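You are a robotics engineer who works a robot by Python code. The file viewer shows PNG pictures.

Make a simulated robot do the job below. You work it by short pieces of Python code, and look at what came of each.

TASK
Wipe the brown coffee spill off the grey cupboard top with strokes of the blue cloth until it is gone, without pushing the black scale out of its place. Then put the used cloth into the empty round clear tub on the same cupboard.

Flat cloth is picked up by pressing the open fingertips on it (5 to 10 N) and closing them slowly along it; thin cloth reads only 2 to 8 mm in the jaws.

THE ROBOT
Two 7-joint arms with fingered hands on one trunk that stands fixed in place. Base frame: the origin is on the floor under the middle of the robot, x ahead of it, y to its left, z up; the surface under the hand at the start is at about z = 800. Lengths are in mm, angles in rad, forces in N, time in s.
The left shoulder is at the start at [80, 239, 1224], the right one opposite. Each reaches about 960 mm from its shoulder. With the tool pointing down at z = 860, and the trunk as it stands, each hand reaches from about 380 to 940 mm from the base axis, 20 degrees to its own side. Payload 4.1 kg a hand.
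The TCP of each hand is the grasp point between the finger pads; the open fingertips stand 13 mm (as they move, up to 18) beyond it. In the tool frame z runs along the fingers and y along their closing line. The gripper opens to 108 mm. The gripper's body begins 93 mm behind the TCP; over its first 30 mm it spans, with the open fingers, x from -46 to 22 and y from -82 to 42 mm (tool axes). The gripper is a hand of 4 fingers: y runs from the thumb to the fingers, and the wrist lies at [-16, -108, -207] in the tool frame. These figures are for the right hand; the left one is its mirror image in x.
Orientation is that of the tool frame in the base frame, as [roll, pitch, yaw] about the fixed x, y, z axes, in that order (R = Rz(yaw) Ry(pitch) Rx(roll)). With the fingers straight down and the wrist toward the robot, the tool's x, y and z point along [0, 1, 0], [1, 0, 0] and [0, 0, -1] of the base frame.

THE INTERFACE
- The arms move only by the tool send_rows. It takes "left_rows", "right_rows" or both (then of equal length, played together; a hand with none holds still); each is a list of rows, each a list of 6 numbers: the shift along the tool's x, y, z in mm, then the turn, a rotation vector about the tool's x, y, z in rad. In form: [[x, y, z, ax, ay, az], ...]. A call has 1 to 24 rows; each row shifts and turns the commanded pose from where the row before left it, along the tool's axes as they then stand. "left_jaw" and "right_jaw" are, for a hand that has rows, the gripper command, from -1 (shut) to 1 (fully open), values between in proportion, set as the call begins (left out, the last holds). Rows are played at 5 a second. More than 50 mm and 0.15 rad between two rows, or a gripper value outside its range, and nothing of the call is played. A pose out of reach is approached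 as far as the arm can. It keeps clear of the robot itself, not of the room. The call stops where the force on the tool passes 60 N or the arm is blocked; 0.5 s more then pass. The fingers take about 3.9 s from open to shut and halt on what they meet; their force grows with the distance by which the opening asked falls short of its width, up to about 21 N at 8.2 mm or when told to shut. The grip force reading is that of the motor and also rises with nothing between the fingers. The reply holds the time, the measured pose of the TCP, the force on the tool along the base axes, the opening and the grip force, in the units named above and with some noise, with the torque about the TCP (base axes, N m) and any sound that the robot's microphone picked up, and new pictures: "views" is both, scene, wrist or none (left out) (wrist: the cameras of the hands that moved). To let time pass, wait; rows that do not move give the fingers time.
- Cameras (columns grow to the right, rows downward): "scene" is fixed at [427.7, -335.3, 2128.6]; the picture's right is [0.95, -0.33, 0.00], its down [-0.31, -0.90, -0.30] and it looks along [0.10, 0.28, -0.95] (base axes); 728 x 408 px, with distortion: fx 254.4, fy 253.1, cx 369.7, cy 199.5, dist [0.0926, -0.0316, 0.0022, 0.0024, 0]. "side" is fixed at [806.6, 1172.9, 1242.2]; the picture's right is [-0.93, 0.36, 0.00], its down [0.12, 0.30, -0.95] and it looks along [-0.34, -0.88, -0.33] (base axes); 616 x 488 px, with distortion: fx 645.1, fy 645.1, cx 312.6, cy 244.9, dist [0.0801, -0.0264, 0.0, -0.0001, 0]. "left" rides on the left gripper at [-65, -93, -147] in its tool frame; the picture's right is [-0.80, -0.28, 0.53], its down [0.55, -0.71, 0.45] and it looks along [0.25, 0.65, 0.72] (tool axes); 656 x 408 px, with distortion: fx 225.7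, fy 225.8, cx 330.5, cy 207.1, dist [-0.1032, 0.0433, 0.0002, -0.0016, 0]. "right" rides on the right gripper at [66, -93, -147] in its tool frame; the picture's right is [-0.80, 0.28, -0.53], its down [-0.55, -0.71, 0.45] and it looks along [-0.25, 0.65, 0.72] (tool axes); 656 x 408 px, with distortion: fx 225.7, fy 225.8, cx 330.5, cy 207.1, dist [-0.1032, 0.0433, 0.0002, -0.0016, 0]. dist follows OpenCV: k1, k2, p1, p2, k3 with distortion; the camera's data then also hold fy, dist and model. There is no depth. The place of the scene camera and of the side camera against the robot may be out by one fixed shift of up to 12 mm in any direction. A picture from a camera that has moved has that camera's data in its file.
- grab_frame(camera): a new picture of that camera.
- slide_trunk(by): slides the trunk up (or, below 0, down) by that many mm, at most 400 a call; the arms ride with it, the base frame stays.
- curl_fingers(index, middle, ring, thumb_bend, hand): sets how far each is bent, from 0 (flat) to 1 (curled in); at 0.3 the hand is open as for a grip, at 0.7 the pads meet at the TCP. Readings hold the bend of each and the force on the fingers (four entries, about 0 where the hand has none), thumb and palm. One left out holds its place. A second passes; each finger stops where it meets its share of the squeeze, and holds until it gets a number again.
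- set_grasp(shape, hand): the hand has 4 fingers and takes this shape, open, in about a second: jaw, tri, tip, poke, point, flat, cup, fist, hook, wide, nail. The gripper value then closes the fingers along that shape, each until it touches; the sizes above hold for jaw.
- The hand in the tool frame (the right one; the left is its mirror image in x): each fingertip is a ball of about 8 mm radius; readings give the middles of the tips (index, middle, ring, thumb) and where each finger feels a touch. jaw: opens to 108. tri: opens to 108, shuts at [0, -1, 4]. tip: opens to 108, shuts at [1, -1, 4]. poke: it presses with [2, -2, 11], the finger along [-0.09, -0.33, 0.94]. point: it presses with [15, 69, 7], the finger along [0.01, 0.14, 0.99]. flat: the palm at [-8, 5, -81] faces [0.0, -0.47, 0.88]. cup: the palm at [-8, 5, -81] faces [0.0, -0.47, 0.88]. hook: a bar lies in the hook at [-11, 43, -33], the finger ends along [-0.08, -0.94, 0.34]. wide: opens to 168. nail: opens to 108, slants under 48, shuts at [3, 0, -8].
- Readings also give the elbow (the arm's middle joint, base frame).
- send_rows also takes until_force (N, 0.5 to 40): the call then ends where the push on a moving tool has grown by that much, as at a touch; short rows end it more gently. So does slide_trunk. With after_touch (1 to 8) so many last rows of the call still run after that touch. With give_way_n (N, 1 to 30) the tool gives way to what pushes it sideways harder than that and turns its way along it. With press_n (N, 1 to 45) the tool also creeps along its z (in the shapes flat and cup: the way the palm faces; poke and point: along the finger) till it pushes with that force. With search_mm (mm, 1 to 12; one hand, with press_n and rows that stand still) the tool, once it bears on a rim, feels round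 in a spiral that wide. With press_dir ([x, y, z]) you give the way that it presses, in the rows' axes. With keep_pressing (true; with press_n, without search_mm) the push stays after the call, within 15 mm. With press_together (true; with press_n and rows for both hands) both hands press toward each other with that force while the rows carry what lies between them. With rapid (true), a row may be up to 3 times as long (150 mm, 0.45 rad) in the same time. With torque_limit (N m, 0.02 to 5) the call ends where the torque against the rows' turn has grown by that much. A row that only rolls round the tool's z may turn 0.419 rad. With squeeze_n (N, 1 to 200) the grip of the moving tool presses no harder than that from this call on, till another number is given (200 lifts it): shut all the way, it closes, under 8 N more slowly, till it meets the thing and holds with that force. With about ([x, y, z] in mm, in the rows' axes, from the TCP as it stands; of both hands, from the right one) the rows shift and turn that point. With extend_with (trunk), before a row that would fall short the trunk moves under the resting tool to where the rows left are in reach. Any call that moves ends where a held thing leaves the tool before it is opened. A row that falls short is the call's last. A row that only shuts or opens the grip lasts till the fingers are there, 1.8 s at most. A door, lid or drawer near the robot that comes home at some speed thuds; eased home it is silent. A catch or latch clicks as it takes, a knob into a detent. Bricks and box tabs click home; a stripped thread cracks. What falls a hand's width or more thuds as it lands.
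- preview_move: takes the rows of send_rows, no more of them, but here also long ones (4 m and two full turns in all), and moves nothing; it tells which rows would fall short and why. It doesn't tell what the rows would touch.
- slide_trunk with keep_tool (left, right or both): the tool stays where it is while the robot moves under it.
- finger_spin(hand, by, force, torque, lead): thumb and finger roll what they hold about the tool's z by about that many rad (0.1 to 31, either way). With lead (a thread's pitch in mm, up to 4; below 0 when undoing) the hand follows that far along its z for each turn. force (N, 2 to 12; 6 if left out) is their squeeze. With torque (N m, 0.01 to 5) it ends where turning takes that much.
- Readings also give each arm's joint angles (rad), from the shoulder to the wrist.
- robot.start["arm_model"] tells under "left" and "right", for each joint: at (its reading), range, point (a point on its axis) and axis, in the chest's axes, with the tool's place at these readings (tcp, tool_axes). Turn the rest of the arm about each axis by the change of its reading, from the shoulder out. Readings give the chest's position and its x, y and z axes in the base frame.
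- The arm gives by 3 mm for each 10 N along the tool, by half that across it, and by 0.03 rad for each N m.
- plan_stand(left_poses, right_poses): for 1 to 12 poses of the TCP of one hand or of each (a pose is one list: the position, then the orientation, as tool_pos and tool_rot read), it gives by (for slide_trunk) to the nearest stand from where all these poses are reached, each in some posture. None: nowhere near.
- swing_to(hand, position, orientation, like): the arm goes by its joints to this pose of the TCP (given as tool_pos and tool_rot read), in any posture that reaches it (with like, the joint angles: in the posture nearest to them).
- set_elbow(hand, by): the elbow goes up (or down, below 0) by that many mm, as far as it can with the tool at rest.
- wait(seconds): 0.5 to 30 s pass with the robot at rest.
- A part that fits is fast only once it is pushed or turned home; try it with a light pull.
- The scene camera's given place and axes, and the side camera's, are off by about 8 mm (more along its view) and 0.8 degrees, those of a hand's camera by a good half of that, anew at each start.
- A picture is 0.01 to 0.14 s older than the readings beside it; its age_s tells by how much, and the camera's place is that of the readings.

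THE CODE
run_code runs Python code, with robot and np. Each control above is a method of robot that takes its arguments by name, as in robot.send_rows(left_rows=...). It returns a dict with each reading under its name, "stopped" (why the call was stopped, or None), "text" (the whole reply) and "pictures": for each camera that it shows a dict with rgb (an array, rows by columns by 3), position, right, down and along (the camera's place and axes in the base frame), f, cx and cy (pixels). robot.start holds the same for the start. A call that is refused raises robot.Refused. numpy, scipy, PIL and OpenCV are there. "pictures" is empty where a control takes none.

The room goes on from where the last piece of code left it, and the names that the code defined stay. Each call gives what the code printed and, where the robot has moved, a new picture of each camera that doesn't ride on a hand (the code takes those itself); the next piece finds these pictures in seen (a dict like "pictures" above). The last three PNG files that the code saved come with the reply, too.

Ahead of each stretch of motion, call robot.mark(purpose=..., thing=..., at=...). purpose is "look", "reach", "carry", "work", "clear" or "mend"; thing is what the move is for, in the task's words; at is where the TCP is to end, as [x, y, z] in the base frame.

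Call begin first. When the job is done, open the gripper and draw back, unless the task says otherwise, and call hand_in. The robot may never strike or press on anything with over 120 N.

Request:
begin()

```text
The code runs in /workdir/runs/start0.
time_s: 0.0
left_tool_pos: [533.4, 315.8, 1050.3]
left_tool_rot: [-3.138, 0.001, 1.57]
left_ft_force: [-0.2, -0.3, -0.1]
left_wrist_torque: [-0.01, -0.02, -0.01]
left_finger_gap: 107.7
left_finger_force: 0.1
left_shape: jaw
left_bend: [0.3, 0.3, 0.3, 0.3]
left_finger forces: [0.1, 0.1, 0.0, 0.0, 0.0, 0.0]
left_fingertips: [[-8.9, 61.7, 3.9], [9.6, 61.8, 4.1], [28.1, 61.5, 0.5], [7.0, -60.8, 1.9]]
left_joint angles: [0.476, 0.803, -0.106, 2.443, 0.771, -1.969, 0.805]
left_elbow: [262.7, 496.9, 1004.4]
right_tool_pos: [663.4, -178.7, 1152.4]
right_tool_rot: [-3.141, -0.001, 1.571]
right_ft_force: [0.7, 0.7, -0.1]
right_wrist_torque: [0.01, 0.01, -0.01]
right_finger_gap: 107.8
right_finger_force: 0.0
right_shape: jaw
right_bend: [0.3, 0.3, 0.3, 0.3]
right_finger forces: [0.0, 0.1, 0.0, 0.0, 0.0, 0.0]
right_fingertips: [[8.6, 60.5, 3.8], [-10.3, 62.2, 4.7], [-28.5, 61.8, -0.2], [-6.9, -60.7, 1.8]]
right_joint angles: [1.206, 0.927, -0.757, 2.047, 1.005, -1.723, 1.168]
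right_elbow: [400.5, -462.5, 1205.4]
trunk travel left (down, up): [-728.0, 212.0]
chest position: [3.4, 1.2, 1221.4]
chest axes: [[1.0, 0.0, -0.0039], [0.0, 1.0, -0.0004], [0.0039, 0.0004, 1.0]]
at 0 s; pictures: scene, side
```

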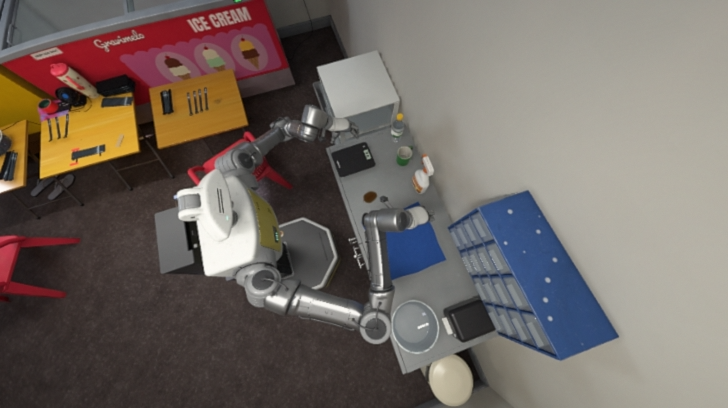

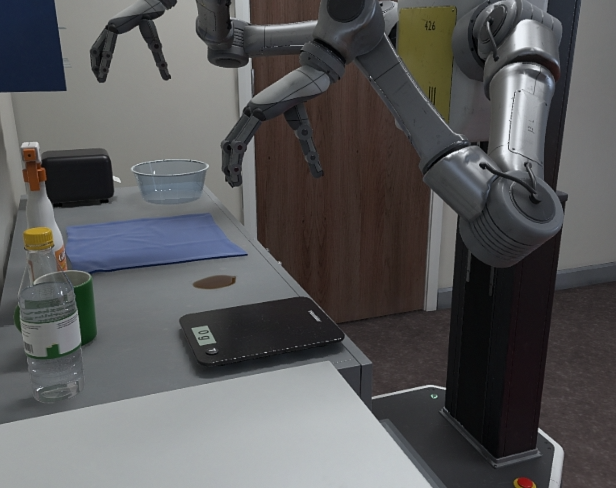

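```python
from PIL import Image
import cv2
print(robot.start.keys())
P={}
for c in ['scene','side','left','right']:
    r=robot.grab_frame(camera=c)
    p=r['pictures'][c]; P[c]=p
    print(c,{k:v for k,v in p.items() if k!='rgb'})
def save(p,name,box=None,s=2):
    im=Image.fromarray(np.asarray(p['rgb']).astype(np.uint8))
    if box: im=im.crop(box)
    im=im.resize((int(im.width*s),int(im.height*s)),Image.BICUBIC); im.save(name)
save(P['scene'],'a.png',(300,100,520,400),4)
save(P['left'],'b.png'); save(P['right'],'c.png')
```

```text
dict_keys(['stopped', 'text', 'time_s', 'left_tool_pos', 'left_tool_rot', 'left_ft_force', 'left_wrist_torque', 'left_finger_gap', 'left_finger_force', 'left_shape', 'left_bend', 'left_finger forces', 'left_fingertips', 'left_joint angles', 'left_elbow', 'right_tool_pos', 'right_tool_rot', 'right_ft_force', 'right_wrist_torque', 'right_finger_gap', 'right_finger_force', 'right_shape', 'right_bend', 'right_finger forces', 'right_fingertips', 'right_joint angles', 'right_elbow', 'trunk travel left (down, up)', 'chest position', 'chest axes', 'pictures', 'arm_model'])
scene {'position': array([ 427.7, -335.3, 2128.6]), 'right': array([ 0.9455, -0.3257,  0.    ]), 'down': array([-0.3109, -0.9025, -0.2979]), 'along': array([ 0.097 ,  0.2817, -0.9546]), 'f': 254.4, 'cx': 369.7, 'cy': 199.5, 'fy': 253.1, 'dist': array([ 0.0926, -0.0316,  0.0022,  0.0024,  0.    ]), 'model': 'radial', 'age_s': 0.108}
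side {'position': array([ 806.6, 1172.9, 1242.2]), 'right': array([-0.9335,  0.3586,  0.    ]), 'down': array([ 0.1168,  0.304 , -0.9455]), 'along': array([-0.3391, -0.8826, -0.3256]), 'f': 645.1, 'cx': 312.6, 'cy': 244.9, 'fy': 645.1, 'dist': array([ 0.0801, -0.0264,  0.    , -0.0001,  0.    ]), 'model': 'radial', 'age_s': 0.059}
left {'position': array([ 442.1,  248.8, 1197.1]), 'right': array([-0.2837, -0.7978, -0.532 ]), 'down': array([-0.707 ,  0.5488, -0.446 ]), 'along': array([ 0.6478,  0.2496, -0.7197]), 'f': 225.7, 'cx': 330.5, 'cy': 207.1, 'fy': 225.8, 'dist': array([-0.1032,  0.0433,  0.0002, -0.0016,  0.    ]), 'model': 'radial', 'age_s': 0.048}
right {'position': array([ 570.5, -111.7, 1299.3]), 'right': array([ 0.2843, -0.798 ,  0.5314]), 'down': array([-0.7061, -0.5492, -0.4471]), 'along': array([ 0.6486, -0.2481, -0.7196]), 'f': 225.7, 'cx': 330.5, 'cy': 207.1, 'fy': 225.8, 'dist': array([-0.1032,  0.0433,  0.0002, -0.0016,  0.    ]), 'model': 'radial', 'age_s': 0.046}
at 0 s; pictures: a.png, b.png, c.png
```

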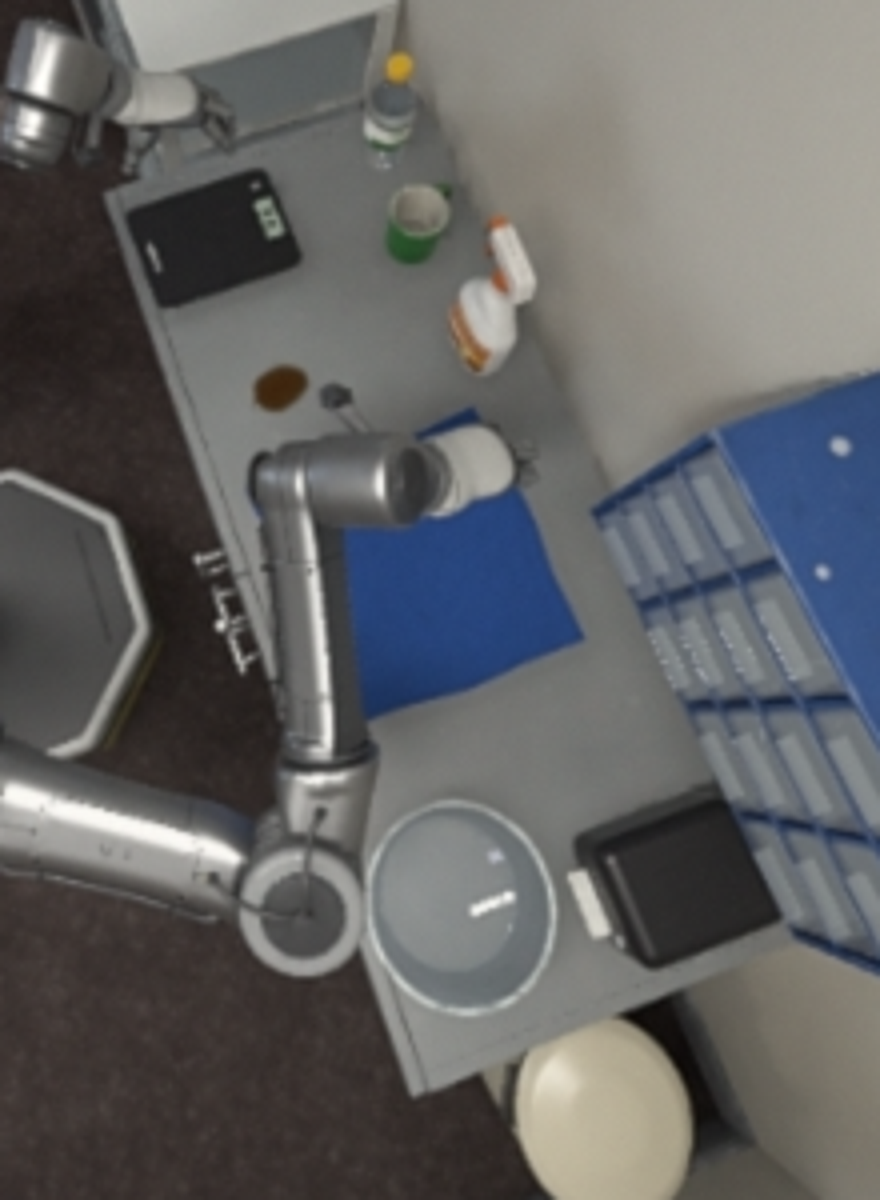

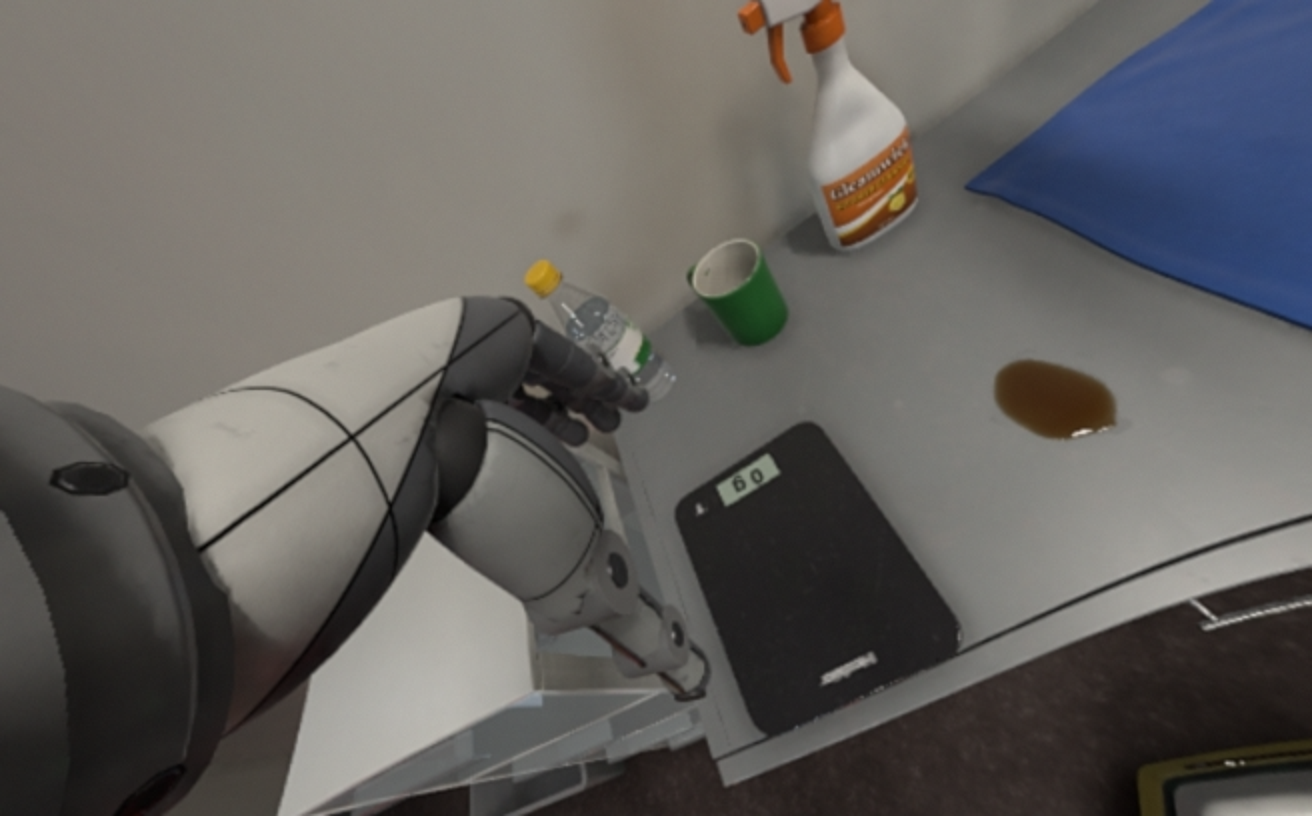

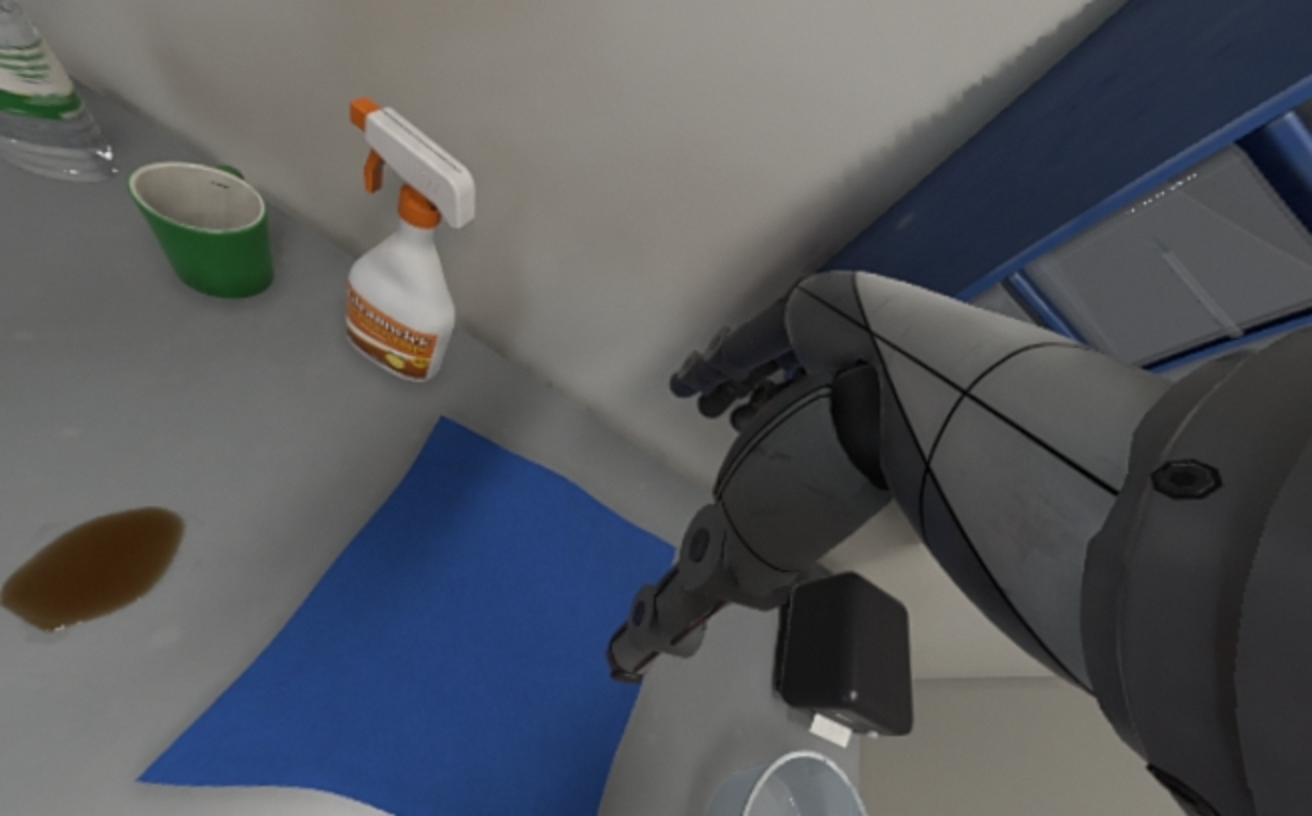

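```python
def K(p): return np.array([[p['f'],0,p['cx']],[0,p.get('fy',p['f']),p['cy']],[0,0,1.]])
def ray(p,u,v):
    n=cv2.undistortPointsIter(np.array([[[u,v]]],float),K(p),np.array(p['dist'],float),None,None,(3,100,1e-9))[0,0]
    d=n[0]*np.array(p['right'])+n[1]*np.array(p['down'])+np.array(p['along'])
    return np.array(p['position'],float),d/np.linalg.norm(d)
def onz(p,u,v,z=800):
    o,d=ray(p,u,v); return o+d*(z-o[2])/d[2]
def proj(p,X):
    X=np.atleast_2d(X)-np.array(p['position'])
    c=np.stack([X@p['right'],X@p['down'],X@p['along']],-1)
    x=c[:,0]/c[:,2];y=c[:,1]/c[:,2];k1,k2,p1,p2,k3=p['dist'];r2=x*x+y*y
    f=1+k1*r2+k2*r2**2+k3*r2**3
    xd=x*f+2*p1*x*y+p2*(r2+2*x*x); yd=y*f+p1*(r2+2*y*y)+2*p2*x*y
    uv=np.stack([xd*p['f']+p['cx'],yd*p.get('fy',p['f'])+p['cy']],-1)
    uv[(c[:,2]<=0)|(r2>4)]=-1
    return uv
def tri(obs):
    A=np.zeros((3,3));b=np.zeros(3)
    for p,u,v in obs:
        o,d=ray(p,u,v);M=np.eye(3)-np.outer(d,d);A+=M;b+=M@o
    X=np.linalg.solve(A,b)
    return X,[np.round(proj(p,X)[0]-[u,v],1) for p,u,v in obs]
def top(p,z=800,xr=(350,1000),yr=(-850,450),s=1.0,grid=True):
    xs=np.arange(xr[1],xr[0],-1/s); ys=np.arange(yr[1],yr[0],-1/s)
    Y,X=np.meshgrid(ys,xs)
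    uv=proj(p,np.stack([X.ravel(),Y.ravel(),np.full(X.size,z)],-1)).reshape(X.shape+(2,)).astype(np.float32)
    im=cv2.remap(np.asarray(p['rgb']).astype(np.uint8),uv[...,0],uv[...,1],cv2.INTER_CUBIC)
    if grid:
        for x in range(int(np.ceil(xr[0]/100))*100,xr[1],100):
            r=int((xr[1]-x)*s); cv2.line(im,(0,r),(im.shape[1],r),(255,255,0),1); cv2.putText(im,str(x),(2,r-2),0,0.4,(255,255,0))
        for y in range(int(np.ceil(yr[0]/100))*100,yr[1],100):
            c=int((yr[1]-y)*s); cv2.line(im,(c,0),(c,im.shape[0]),(255,255,0),1); cv2.putText(im,str(y),(c+2,12),0,0.4,(255,255,0))
    return im
S,D,L,Rr=P['scene'],P['side'],P['left'],P['right']
print('spill',tri([(S,370,197),(D,214.5,282),(L,527.5,199.5),(Rr,47,283)]))
print('cloth far-left',tri([(S,418.2,202),(L,483,93.3),(Rr,221,208)]))
print('cloth far-left',tri([(L,483,93.3),(Rr,221,208)]))
print('cloth near-left',tri([(D,247,254),(Rr,68,389.5)]))
for n,p in [('a',S),('b',L),('c',Rr)]:
    Image.fromarray(top(p)).save(n+'.png')
```

```text
spill (array([577.54461021,  77.21028322, 791.12308927]), [array([ 1. , -1.2]), array([ 0.9, -0.9]), array([0.6, 2.1]), array([2.4, 3.6])])
cloth far-left (array([817.5703264 , -38.4491257 , 800.27127881]), [array([ 1.5, -1.3]), array([ 2.4, -0.7]), array([-2.2,  2.8])])
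cloth far-left (array([827.22964345, -38.36232684, 795.09748077]), [array([-0.8, -0.4]), array([-0.1,  0.8])])
cloth near-left (array([487.83506183, -38.97520649, 792.89986158]), [array([-1.2,  0.2]), array([-3.5,  3. ])])
at 0 s; pictures: a.png, b.png, c.png
```

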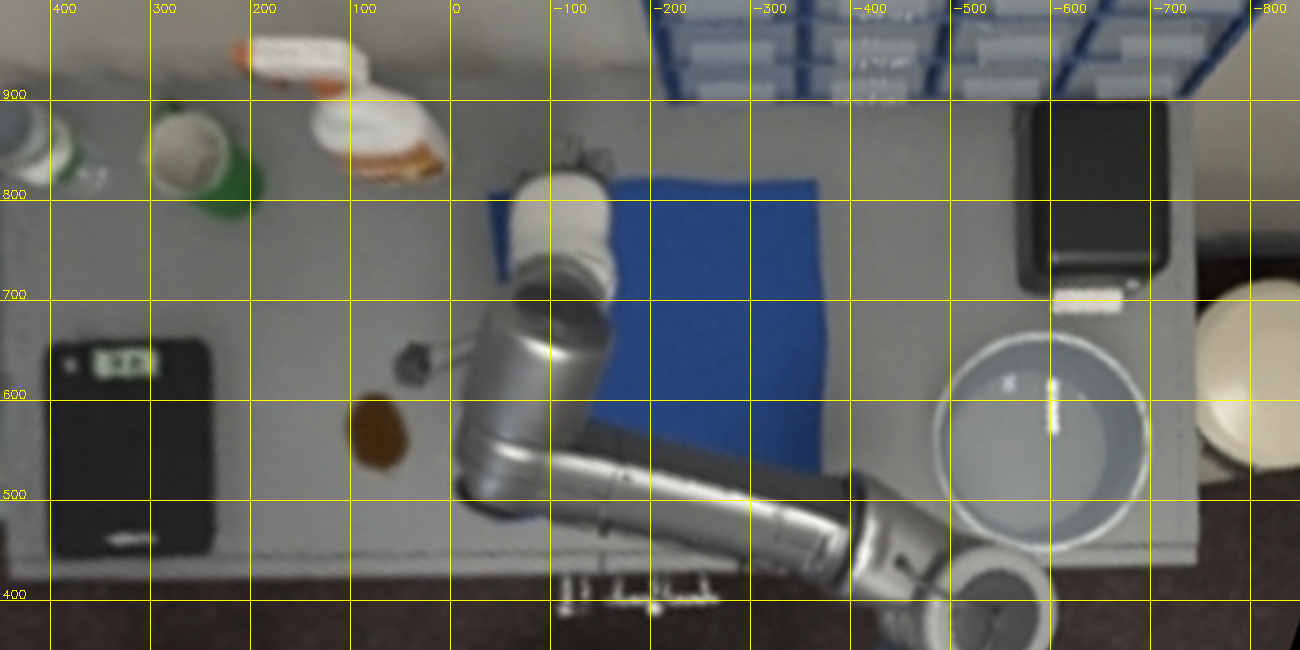

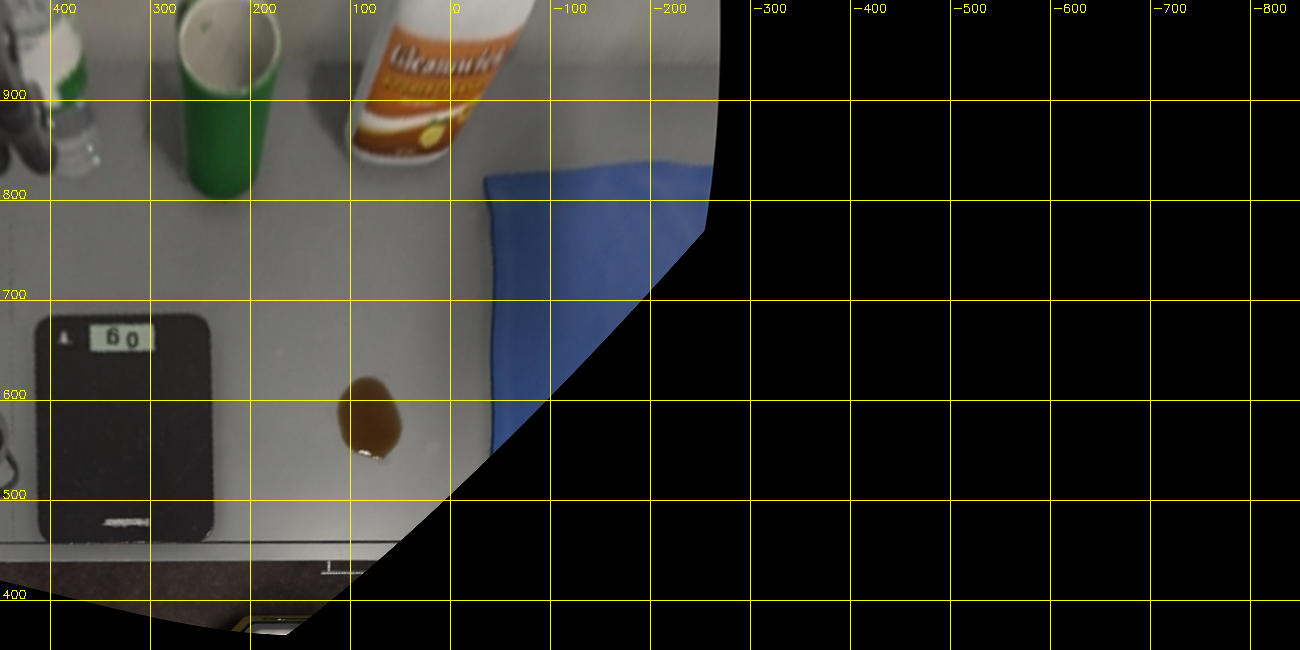

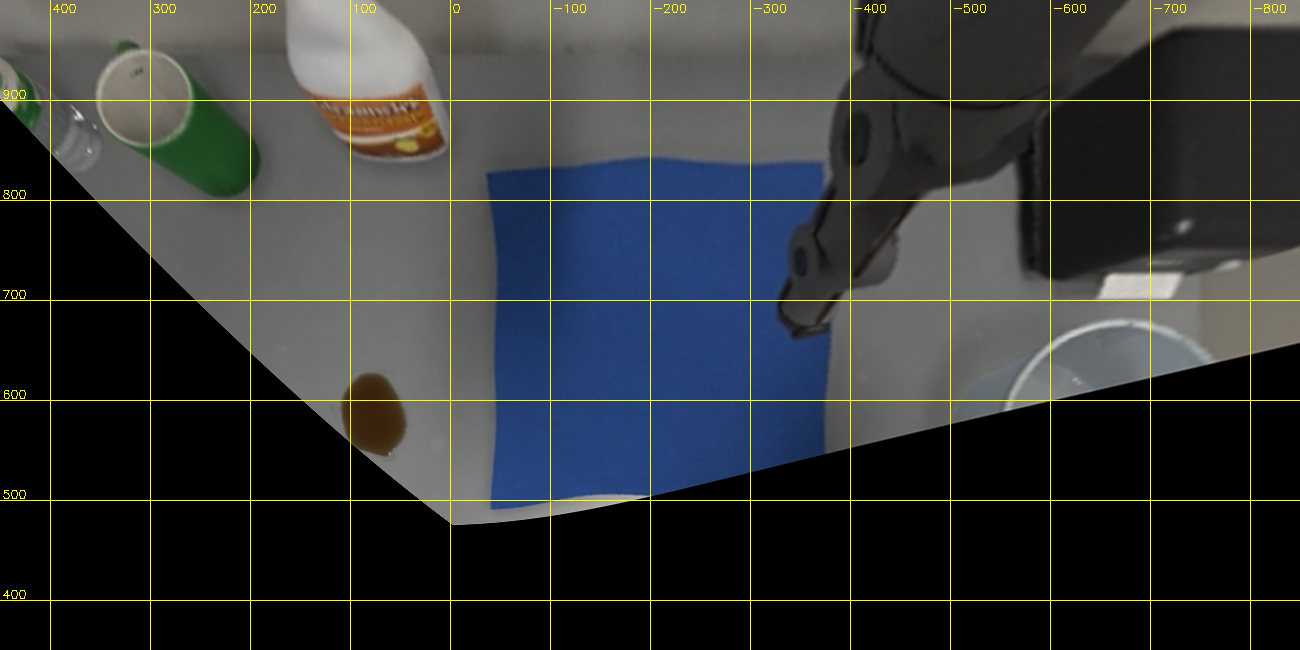

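```python
print('cabinet corner',tri([(S,448,228),(D,66,90)]))
save(D,'a.png',(0,120,320,320),4)
# tub rim fit
from scipy.optimize import least_squares
rimS=[(300+x/4,100+y/4) for x,y in [(368,905),(460,801),(556,905),(465,1012),(395,830),(530,835),(530,980),(395,980)]]
rimD=[(131,167),(209,166),(170,160),(170,174.5)]
rimR=[(x/2,y/2) for x,y in [(745,812),(765,772),(803,754),(840,775),(865,812)]]
def res(q):
    t=np.linspace(0,2*np.pi,1440);C=np.stack([q[0]+q[3]*np.cos(t),q[1]+q[3]*np.sin(t),np.full_like(t,q[2])],-1)
    out=[]
    for p,pts in [(S,rimS),(D,rimD),(Rr,rimR)]:
        uv=proj(p,C)
        for a in pts: out.append(np.min(np.linalg.norm(uv-a,axis=1)))
    return out
f=least_squares(res,[560,-575,890,100],diff_step=1e-3);print(f.x,np.round(f.fun,1))
rot=[np.pi,0,np.pi/2]
print(robot.plan_stand(right_poses=[[667,-209,810]+rot,[667,-209,1080]+rot,[520,120,810]+rot,[650,120,810]+rot,[570,-575,1180]+rot,[570,-575,880]+rot])['text'])
print(robot.start['arm_model']['right'])
```

```text
cabinet corner (array([ 787.76375786, -250.28547787, 1109.43631958]), [array([-0.3,  0.1]), array([-0.5, -0.2])])
[ 552.88800573 -581.49886901  876.49221037  103.93134044] [0.5 0.2 0.4 1.7 0.6 0.8 2.2 0.3 2.5 3.1 2.9 1.7 2.1 0.1 1.  1.2 2.4]
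by: -100.0
{'at': [1.20532, 0.92677, -0.758, 2.04762, 1.00601, -1.72229, 1.16763], 'range': [[-1.15192, 2.96706], [-0.40143, 2.56563], [-2.56563, 2.56563], [0.03491, 2.51327], [-2.86234, 2.86234], [-2.00713, 2.00713], [-3.00197, 3.00197]], 'point': [[65.2, -166.1, 0.5], [85.4, -235.6, 13.9], [172.4, -309.8, 2.4], [395.2, -461.1, -13.6], [448.5, -373.2, 26.2], [544.7, -194.7, 142.5], [578.1, -194.6, 98.8]], 'axis': [[-0.0012, -0.9555, 0.2952], [-0.3539, -0.2757, -0.8938], [0.7569, -0.6458, -0.1005], [-0.1558, -0.3276, 0.9319], [0.2165, 0.9092, 0.3557], [0.7307, -0.3926, 0.5585], [0.6074, 0.0003, -0.7944]], 'slides': [False, False, False, False, False, False, False], 'tcp': [654.4, -178.4, -63.7], 'tool_axes': [[0.0001, 1.0, 0.0004], [1.0, -0.0001, 0.007], [0.007, 0.0004, -1.0]]}
at 0 s; pictures: scene, side, a.png
```

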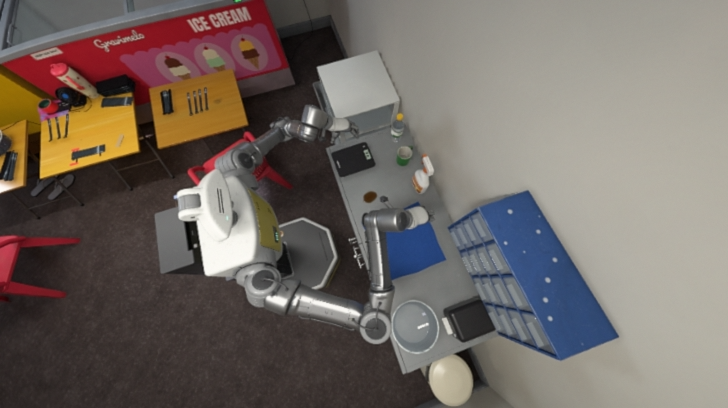

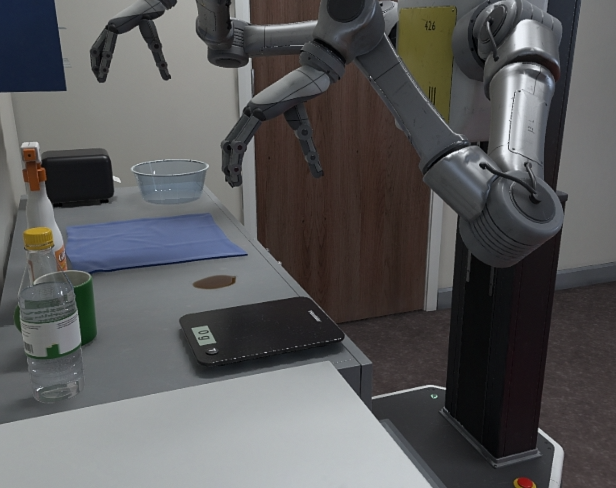

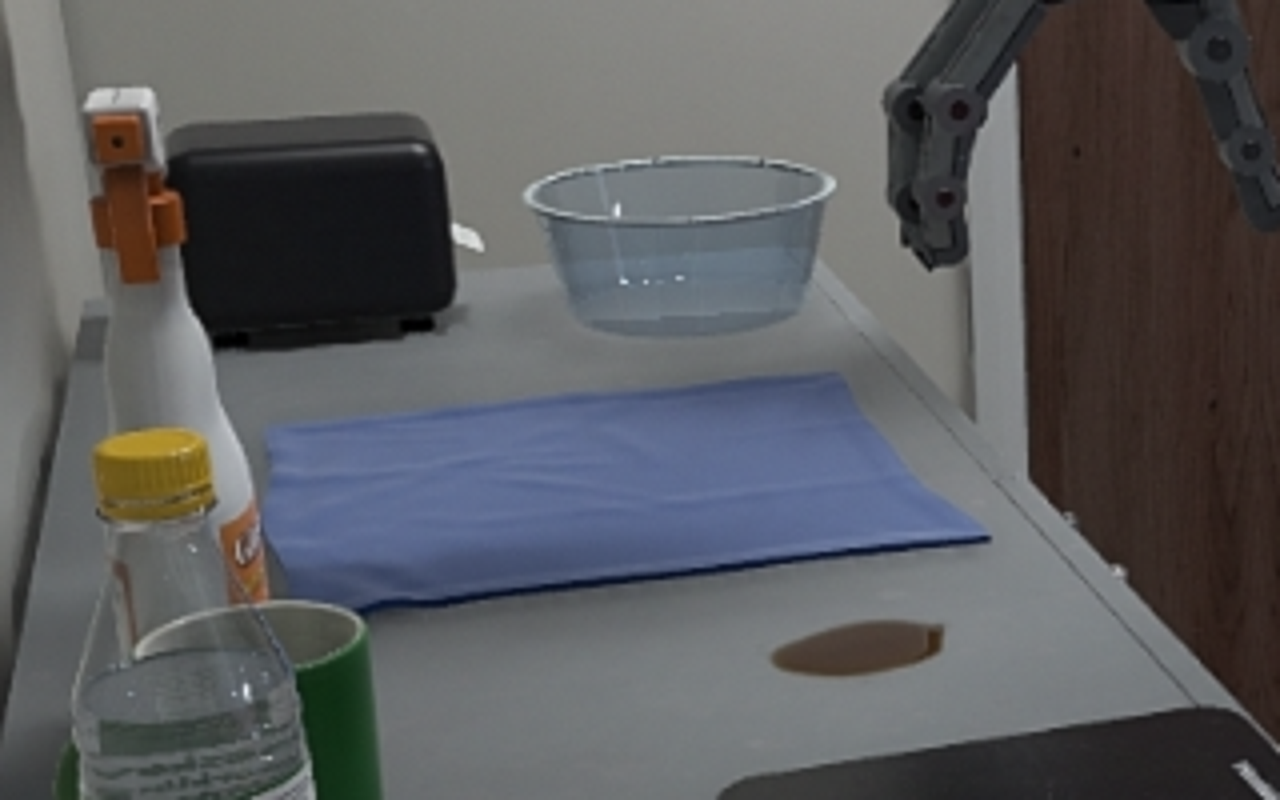

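```python
from scipy.spatial.transform import Rotation as Ro, Slerp
def Rm(rpy): return Ro.from_euler('xyz',rpy)
def Rdown(yaw_deg=0): return Rm([np.pi,0,np.pi/2+np.radians(yaw_deg)])
def rows_from(p0,R0,poses):
    rows=[];p=np.array(p0,float);R=R0
    for q,Q in poses:
        q=np.array(q,float)
        rows.append([float(v) for v in np.r_[R.inv().apply(q-p),(R.inv()*Q).as_rotvec()]]);p=q;R=Q
    return rows
for yaw in [0,20,40]:
  for q in [[667,-209,810],[667,-209,1080],[520,120,810],[650,120,810],[650,40,810],[560,-580,1180],[560,-580,860]]:
    print(yaw,q,robot.plan_stand(right_poses=[q+[np.pi,0,np.pi/2+np.radians(yaw)]])['text'])
p0=robot.start['right_tool_pos'];R0=Rm(robot.start['right_tool_rot'])
for yaw in [0,25]:
    path=[([667,-209,810],Rdown()),([640,-180,1060],Rdown()),([583,78,950],Rdown(yaw)),([583,78,810],Rdown(yaw)),([650,110,810],Rdown(yaw)),([520,110,810],Rdown(yaw)),([583,78,1080],Rdown(yaw)),([560,-580,1150],Rdown(-yaw)),([560,-580,870],Rdown(-yaw))]
    print(robot.preview_move(right_rows=rows_from(p0,R0,path))['text'])
```

```text
0 [667, -209, 810] by: 0.0
0 [667, -209, 1080] by: 0.0
0 [520, 120, 810] by: 0.0
0 [650, 120, 810] by: -100.0
0 [650, 40, 810] by: 0.0
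0 [560, -580, 1180] by: 0.0
0 [560, -580, 860] by: 0.0
20 [667, -209, 810] by: 0.0
20 [667, -209, 1080] by: 0.0
20 [520, 120, 810] by: 0.0
20 [650, 120, 810] by: -100.0
20 [650, 40, 810] by: 0.0
20 [560, -580, 1180] by: 0.0
20 [560, -580, 860] by: 0.0
40 [667, -209, 810] by: 0.0
40 [667, -209, 1080] by: 0.0
40 [520, 120, 810] by: 0.0
40 [650, 120, 810] by: -100.0
40 [650, 40, 810] by: 0.0
40 [560, -580, 1180] by: 100.0
40 [560, -580, 860] by: -100.0
every row is in reach
right fingertips at the last pose, as now bent (base frame): [[620.0, -571.0, 867.0], [621.0, -590.0, 867.0], [621.0, -607.0, 871.0], [498.0, -586.0, 869.0]]
every row is in reach
right fingertips at the last pose, as now bent (base frame): [[618.0, -597.0, 867.0], [611.0, -615.0, 867.0], [603.0, -631.0, 871.0], [501.0, -560.0, 869.0]]
at 0 s; pictures: scene, side
```

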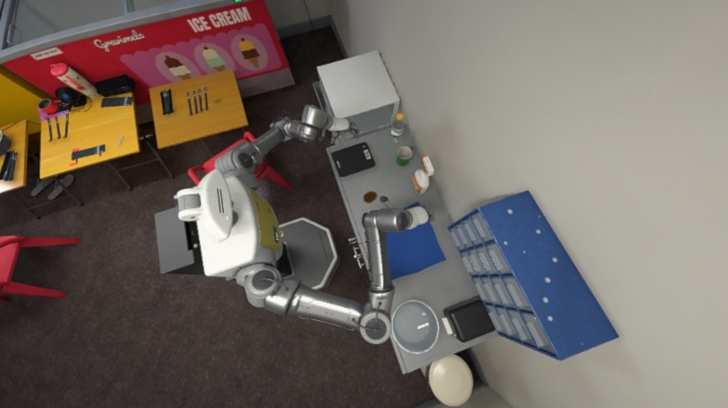

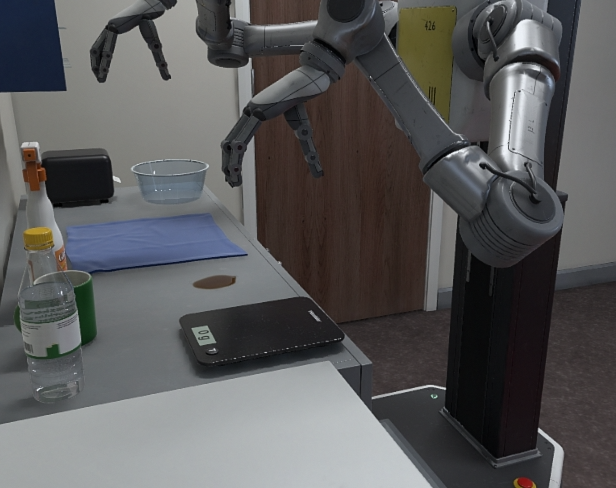

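```python
last=robot.start
def show(r):
    global last; last=r
    print('t',r['time_s'],'stopped',r['stopped'])
    for k in ['right_tool_pos','right_tool_rot','right_ft_force','right_wrist_torque','right_finger_gap','right_finger_force','right_finger forces','right_fingertips','right_joint angles','right_elbow','chest position']:
        print('  ',k,np.round(r[k],3).tolist())
def pose(): return np.array(last['right_tool_pos'],float),Rm(last['right_tool_rot'])
from scipy.interpolate import CubicSpline, PchipInterpolator
def smooth(pts,R1=None,step=40,p0=None,R0=None,n=None):
    a,b=pose()
    p0=a if p0 is None else np.array(p0,float); R0=b if R0 is None else R0
    R1=R0 if R1 is None else R1
    W=np.vstack([p0]+[np.array(q,float) for q in pts])
    d=np.r_[0,np.cumsum(np.linalg.norm(np.diff(W,axis=0),axis=1))]
    C=PchipInterpolator(d,W)(np.linspace(0,d[-1],500))
    s=np.r_[0,np.cumsum(np.linalg.norm(np.diff(C,axis=0),axis=1))]
    if n is None: n=max(int(np.ceil(s[-1]/step))+2,int(np.ceil((R0.inv()*R1).magnitude()/0.12))+2)
    w=np.minimum(np.minimum(np.arange(1,n+1),np.arange(n,0,-1)),3.);t=np.clip(np.cumsum(w)/w.sum(),0,1)
    sl=Slerp([0,1],Ro.concatenate([R0,R1]))
    poses=[(np.array([np.interp(ti*s[-1],s,C[:,k]) for k in range(3)]),sl(ti)) for ti in t]
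    return rows_from(p0,R0,poses)
Rg=Rdown()*Ro.from_rotvec([-0.016,0,0])
robot.mark(purpose='reach',thing='blue cloth',at=[664,-208,812])
show(robot.send_rows(right_rows=smooth([[664,-208,832]],Rg)))
r=robot.send_rows(right_rows=[[0,0,3,0,0,0]]*11,until_force=4,views='both');show(r)
print(r['text'])
save(r['pictures']['right'],'a.png')
```

```text
t 3.2 stopped None
   right_tool_pos [662.8, -207.9, 832.2]
   right_tool_rot [3.13, -0.001, 1.57]
   right_ft_force [-0.1, -0.3, 0.7]
   right_wrist_torque [-0.05, -0.01, 0.04]
   right_finger_gap 107.8
   right_finger_force 0.0
   right_finger forces [0.0, 0.0, 0.1, 0.0, 0.1, 0.0]
   right_fingertips [[8.6, 60.5, 3.8], [-10.3, 62.2, 4.7], [-28.5, 61.8, -0.2], [-6.9, -60.7, 1.8]]
   right_joint angles [0.702, 0.833, -1.014, 1.878, 0.415, -1.229, 1.19]
   right_elbow [318.2, -475.9, 1039.2]
   chest position [3.1, 1.0, 1221.1]
t 5.5 stopped stopped in row 9 (right hand): the force on the tool changed by as much as was asked; the commanded pose now lies on the row's line, as far along as the tool got
   right_tool_pos [662.9, -207.7, 814.7]
   right_tool_rot [3.128, 0.003, 1.572]
   right_ft_force [0.1, 0.6, 1.9]
   right_wrist_torque [-0.01, -0.01, -0.01]
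   right_finger_gap 107.8
   right_finger_force 0.0
   right_finger forces [0.0, 0.0, 0.1, 0.0, 0.0, 0.1]
   right_fingertips [[8.6, 60.5, 3.8], [-10.3, 62.2, 4.7], [-28.5, 61.8, -0.2], [-6.9, -60.7, 1.8]]
   right_joint angles [0.679, 0.812, -1.021, 1.84, 0.384, -1.196, 1.189]
   right_elbow [313.3, -469.9, 1027.2]
   chest position [3.8, 1.0, 1220.8]
time_s: 5.5
left_tool_pos: [533.1, 315.7, 1050.3]
left_tool_rot: [-3.138, 0.003, 1.57]
left_ft_force: [0.6, 0.5, 0.0]
left_wrist_torque: [0.04, -0.02, 0.04]
left_finger_gap: 107.7
left_finger_force: 0.1
left_shape: jaw
left_bend: [0.3, 0.3, 0.3, 0.3]
left_finger forces: [0.0, 0.0, 0.0, 0.0, 0.1, 0.1]
left_fingertips: [[-8.9, 61.7, 3.9], [9.6, 61.8, 4.1], [28.1, 61.5, 0.5], [7.0, -60.8, 1.9]]
left_joint angles: [0.478, 0.803, -0.106, 2.442, 0.773, -1.97, 0.806]
left_elbow: [261.3, 496.3, 1004.4]
right_tool_pos: [662.9, -207.7, 814.7]
right_tool_rot: [3.128, 0.003, 1.572]
right_ft_force: [0.1, 0.6, 1.9]
right_wrist_torque: [-0.01, -0.01, -0.01]
right_finger_gap: 107.8
right_finger_force: 0.0
right_shape: jaw
right_bend: [0.3, 0.3, 0.3, 0.3]
right_finger forces: [0.0, 0.0, 0.1, 0.0, 0.0, 0.1]
right_fingertips: [[8.6, 60.5, 3.8], [-10.3, 62.2, 4.7], [-28.5, 61.8, -0.2], [-6.9, -60.7, 1.8]]
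right_joint angles: [0.679, 0.812, -1.021, 1.84, 0.384, -1.196, 1.189]
right_elbow: [313.3, -469.9, 1027.2]
right joints allow a turn about the tool's z of: [1.222, -3.84]
trunk travel left (down, up): [-728.0, 212.0]
chest position: [3.8, 1.0, 1220.8]
chest axes: [[1.0, 0.0001, -0.0034], [-0.0001, 1.0, -0.0004], [0.0034, 0.0004, 1.0]]
stopped in row 9 (right hand): the force on the tool changed by as much as was asked; the commanded pose now lies on the row's line, as far along as the tool got
at 5 s; pictures: scene, side, a.png
```

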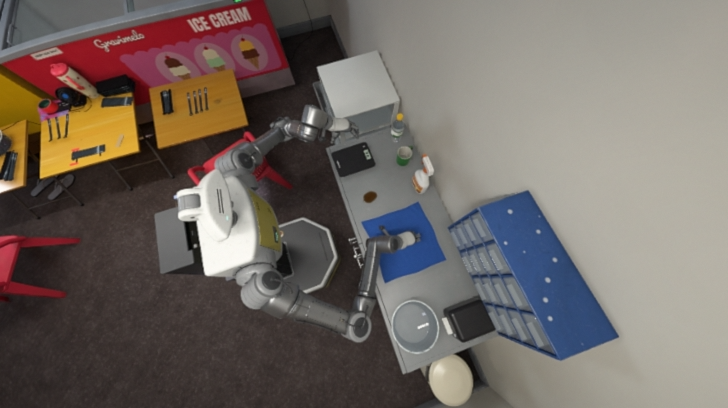

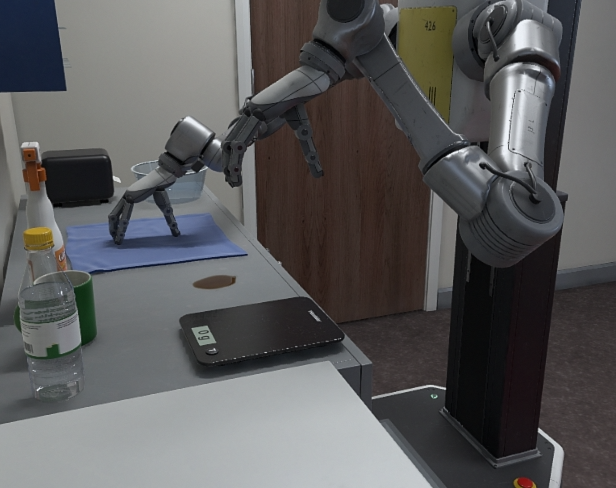

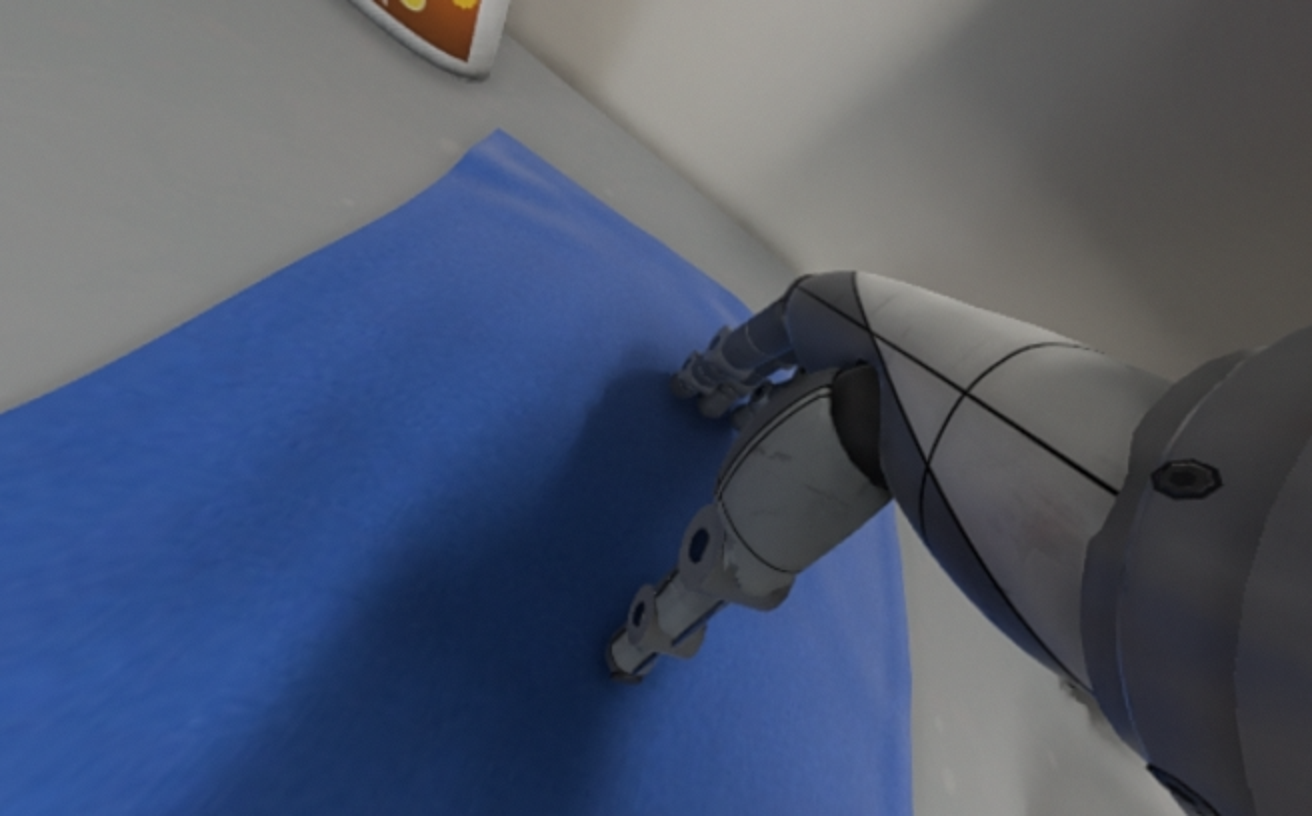

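```python
Z=[0,0,0,0,0,0]
robot.mark(purpose='reach',thing='blue cloth',at=[663,-208,813])
r=robot.send_rows(right_rows=[Z]*3,press_n=8);show(r)
r=robot.send_rows(right_rows=[Z]*22,right_jaw=-1,press_n=8,views='both');show(r)
print(r['text'][-500:])
save(r['pictures']['right'],'a.png');save(r['pictures']['side'],'b.png',(0,100,320,320),4)
```

```text
t 6.4 stopped None
   right_tool_pos [664.2, -207.8, 813.1]
   right_tool_rot [3.122, 0.001, 1.574]
   right_ft_force [-1.2, 0.6, 8.9]
   right_wrist_torque [-0.04, 0.02, -0.02]
   right_finger_gap 107.5
   right_finger_force 0.0
   right_finger forces [0.0, 0.1, 0.1, 0.0, 0.0, 0.0]
   right_fingertips [[8.6, 60.5, 3.8], [-10.3, 62.2, 4.7], [-28.5, 61.8, -0.2], [-8.4, -61.6, 2.4]]
   right_joint angles [0.677, 0.808, -1.023, 1.833, 0.377, -1.19, 1.187]
   right_elbow [315.7, -470.6, 1024.3]
   chest position [2.6, 2.0, 1221.0]
t 15.9 stopped None
   right_tool_pos [662.9, -208.8, 814.9]
   right_tool_rot [3.126, 0.003, 1.571]
   right_ft_force [-1.1, -0.7, 8.3]
   right_wrist_torque [-0.04, 0.11, -0.01]
   right_finger_gap 0.1
   right_finger_force 20.9
   right_finger forces [0.0, 0.0, 0.0, 0.1, 0.0, 0.1]
   right_fingertips [[10.2, 1.5, 4.1], [-8.6, 3.4, 5.1], [-27.3, 1.6, 0.7], [-1.3, -17.1, 4.1]]
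   right_joint angles [0.681, 0.808, -1.019, 1.838, 0.384, -1.201, 1.185]
   right_elbow [316.2, -469.3, 1025.8]
   chest position [2.6, 1.6, 1220.9]
0.7, 0.71, 0.72, 0.65]
right_finger forces: [0.0, 0.0, 0.0, 0.1, 0.0, 0.1]
right_fingertips: [[10.2, 1.5, 4.1], [-8.6, 3.4, 5.1], [-27.3, 1.6, 0.7], [-1.3, -17.1, 4.1]]
right_joint angles: [0.681, 0.808, -1.019, 1.838, 0.384, -1.201, 1.185]
right_elbow: [316.2, -469.3, 1025.8]
right joints allow a turn about the tool's z of: [1.222, -3.84]
trunk travel left (down, up): [-728.0, 212.0]
chest position: [2.6, 1.6, 1220.9]
chest axes: [[1.0, 0.0, -0.0026], [0.0, 1.0, -0.0004], [0.0026, 0.0004, 1.0]]
Traceback (most recent call last):
  File "code6", line 7, in <module>
    save(r['pictures']['right'],'a.png');save(r['pictures']['side'],'b.png',(0,100,320,320),4)
                                              ~~~~~~~~~~~~~^^^^^^^^
KeyError: 'side'
at 16 s; pictures: scene, side, a.png
```

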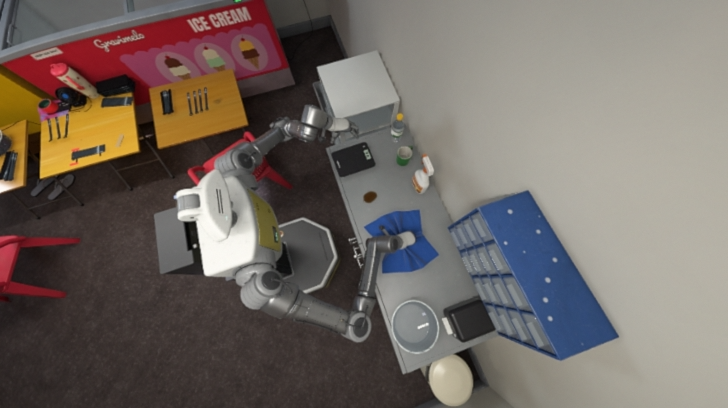

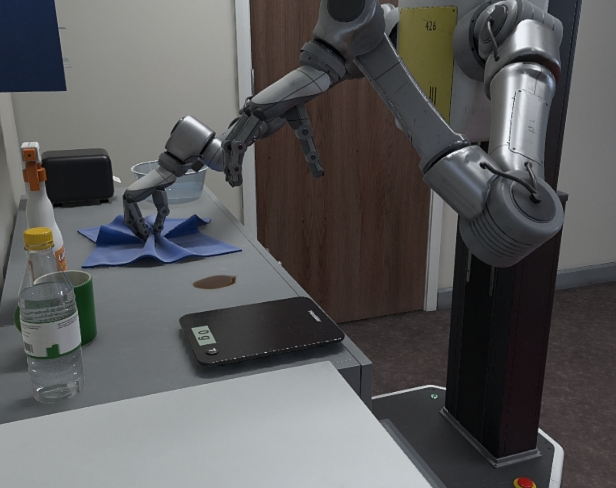

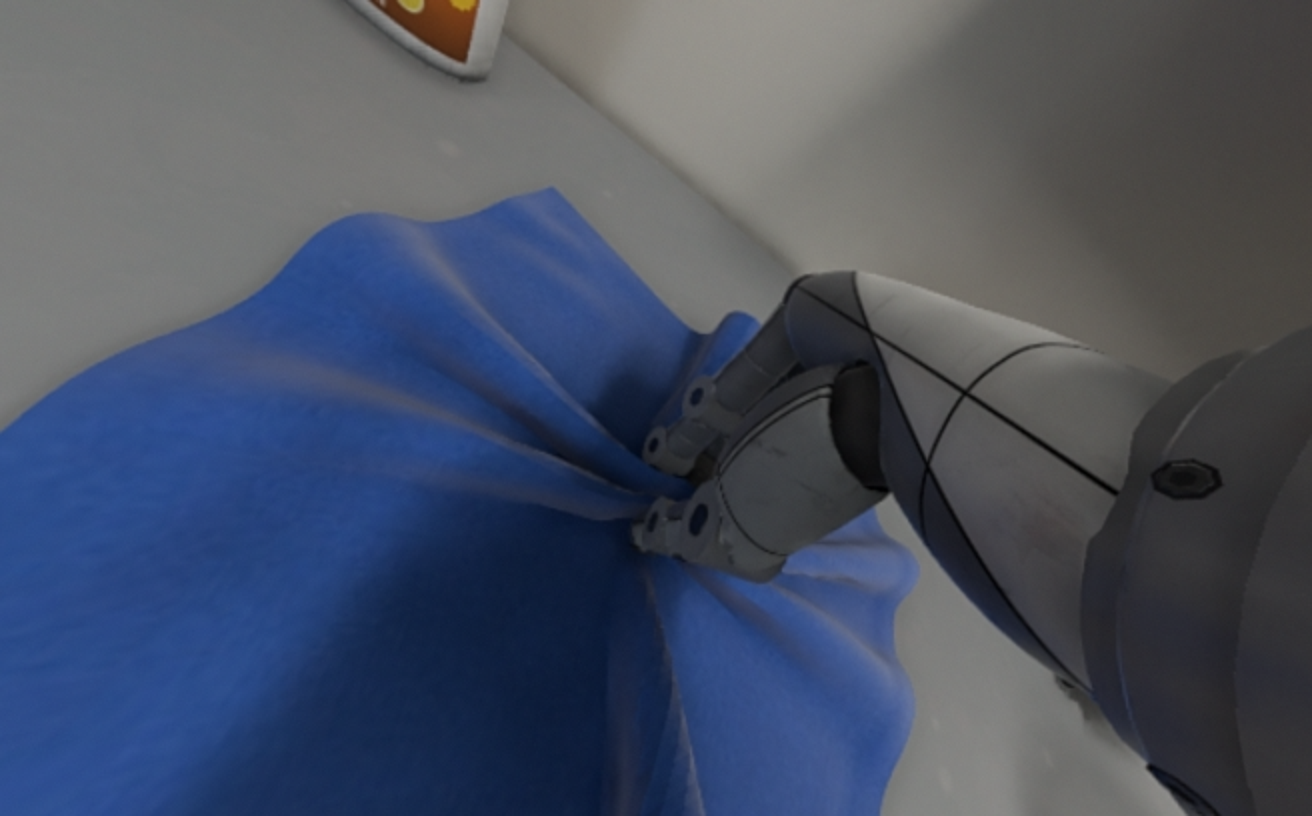

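```python
def G(c): return robot.grab_frame(camera=c)['pictures'][c]
robot.mark(purpose='carry',thing='blue cloth',at=[620,-140,960])
r=robot.send_rows(right_rows=smooth([[660,-204,860],[620,-140,960]],Rdown(),step=22));show(r)
save(G('right'),'a.png');save(G('side'),'b.png',(0,60,360,340),3);save(G('left'),'c.png')
```

```text
t 18.4 stopped None
   right_tool_pos [620.5, -140.2, 956.1]
   right_tool_rot [3.139, 0.002, 1.571]
   right_ft_force [-0.1, 0.8, -1.0]
   right_wrist_torque [0.0, 0.0, 0.04]
   right_finger_gap 0.1
   right_finger_force 21.0
   right_finger forces [0.1, 0.0, 0.0, 0.0, 0.1, 0.1]
   right_fingertips [[10.2, 1.5, 4.1], [-12.4, 4.1, 4.7], [-27.3, 1.6, 0.7], [-1.3, -17.1, 4.1]]
   right_joint angles [0.864, 0.794, -0.949, 2.149, 0.564, -1.611, 1.288]
   right_elbow [365.2, -454.1, 1072.8]
   chest position [4.5, 0.0, 1221.5]
at 19 s; pictures: scene, side, a.png, b.png, c.png
```

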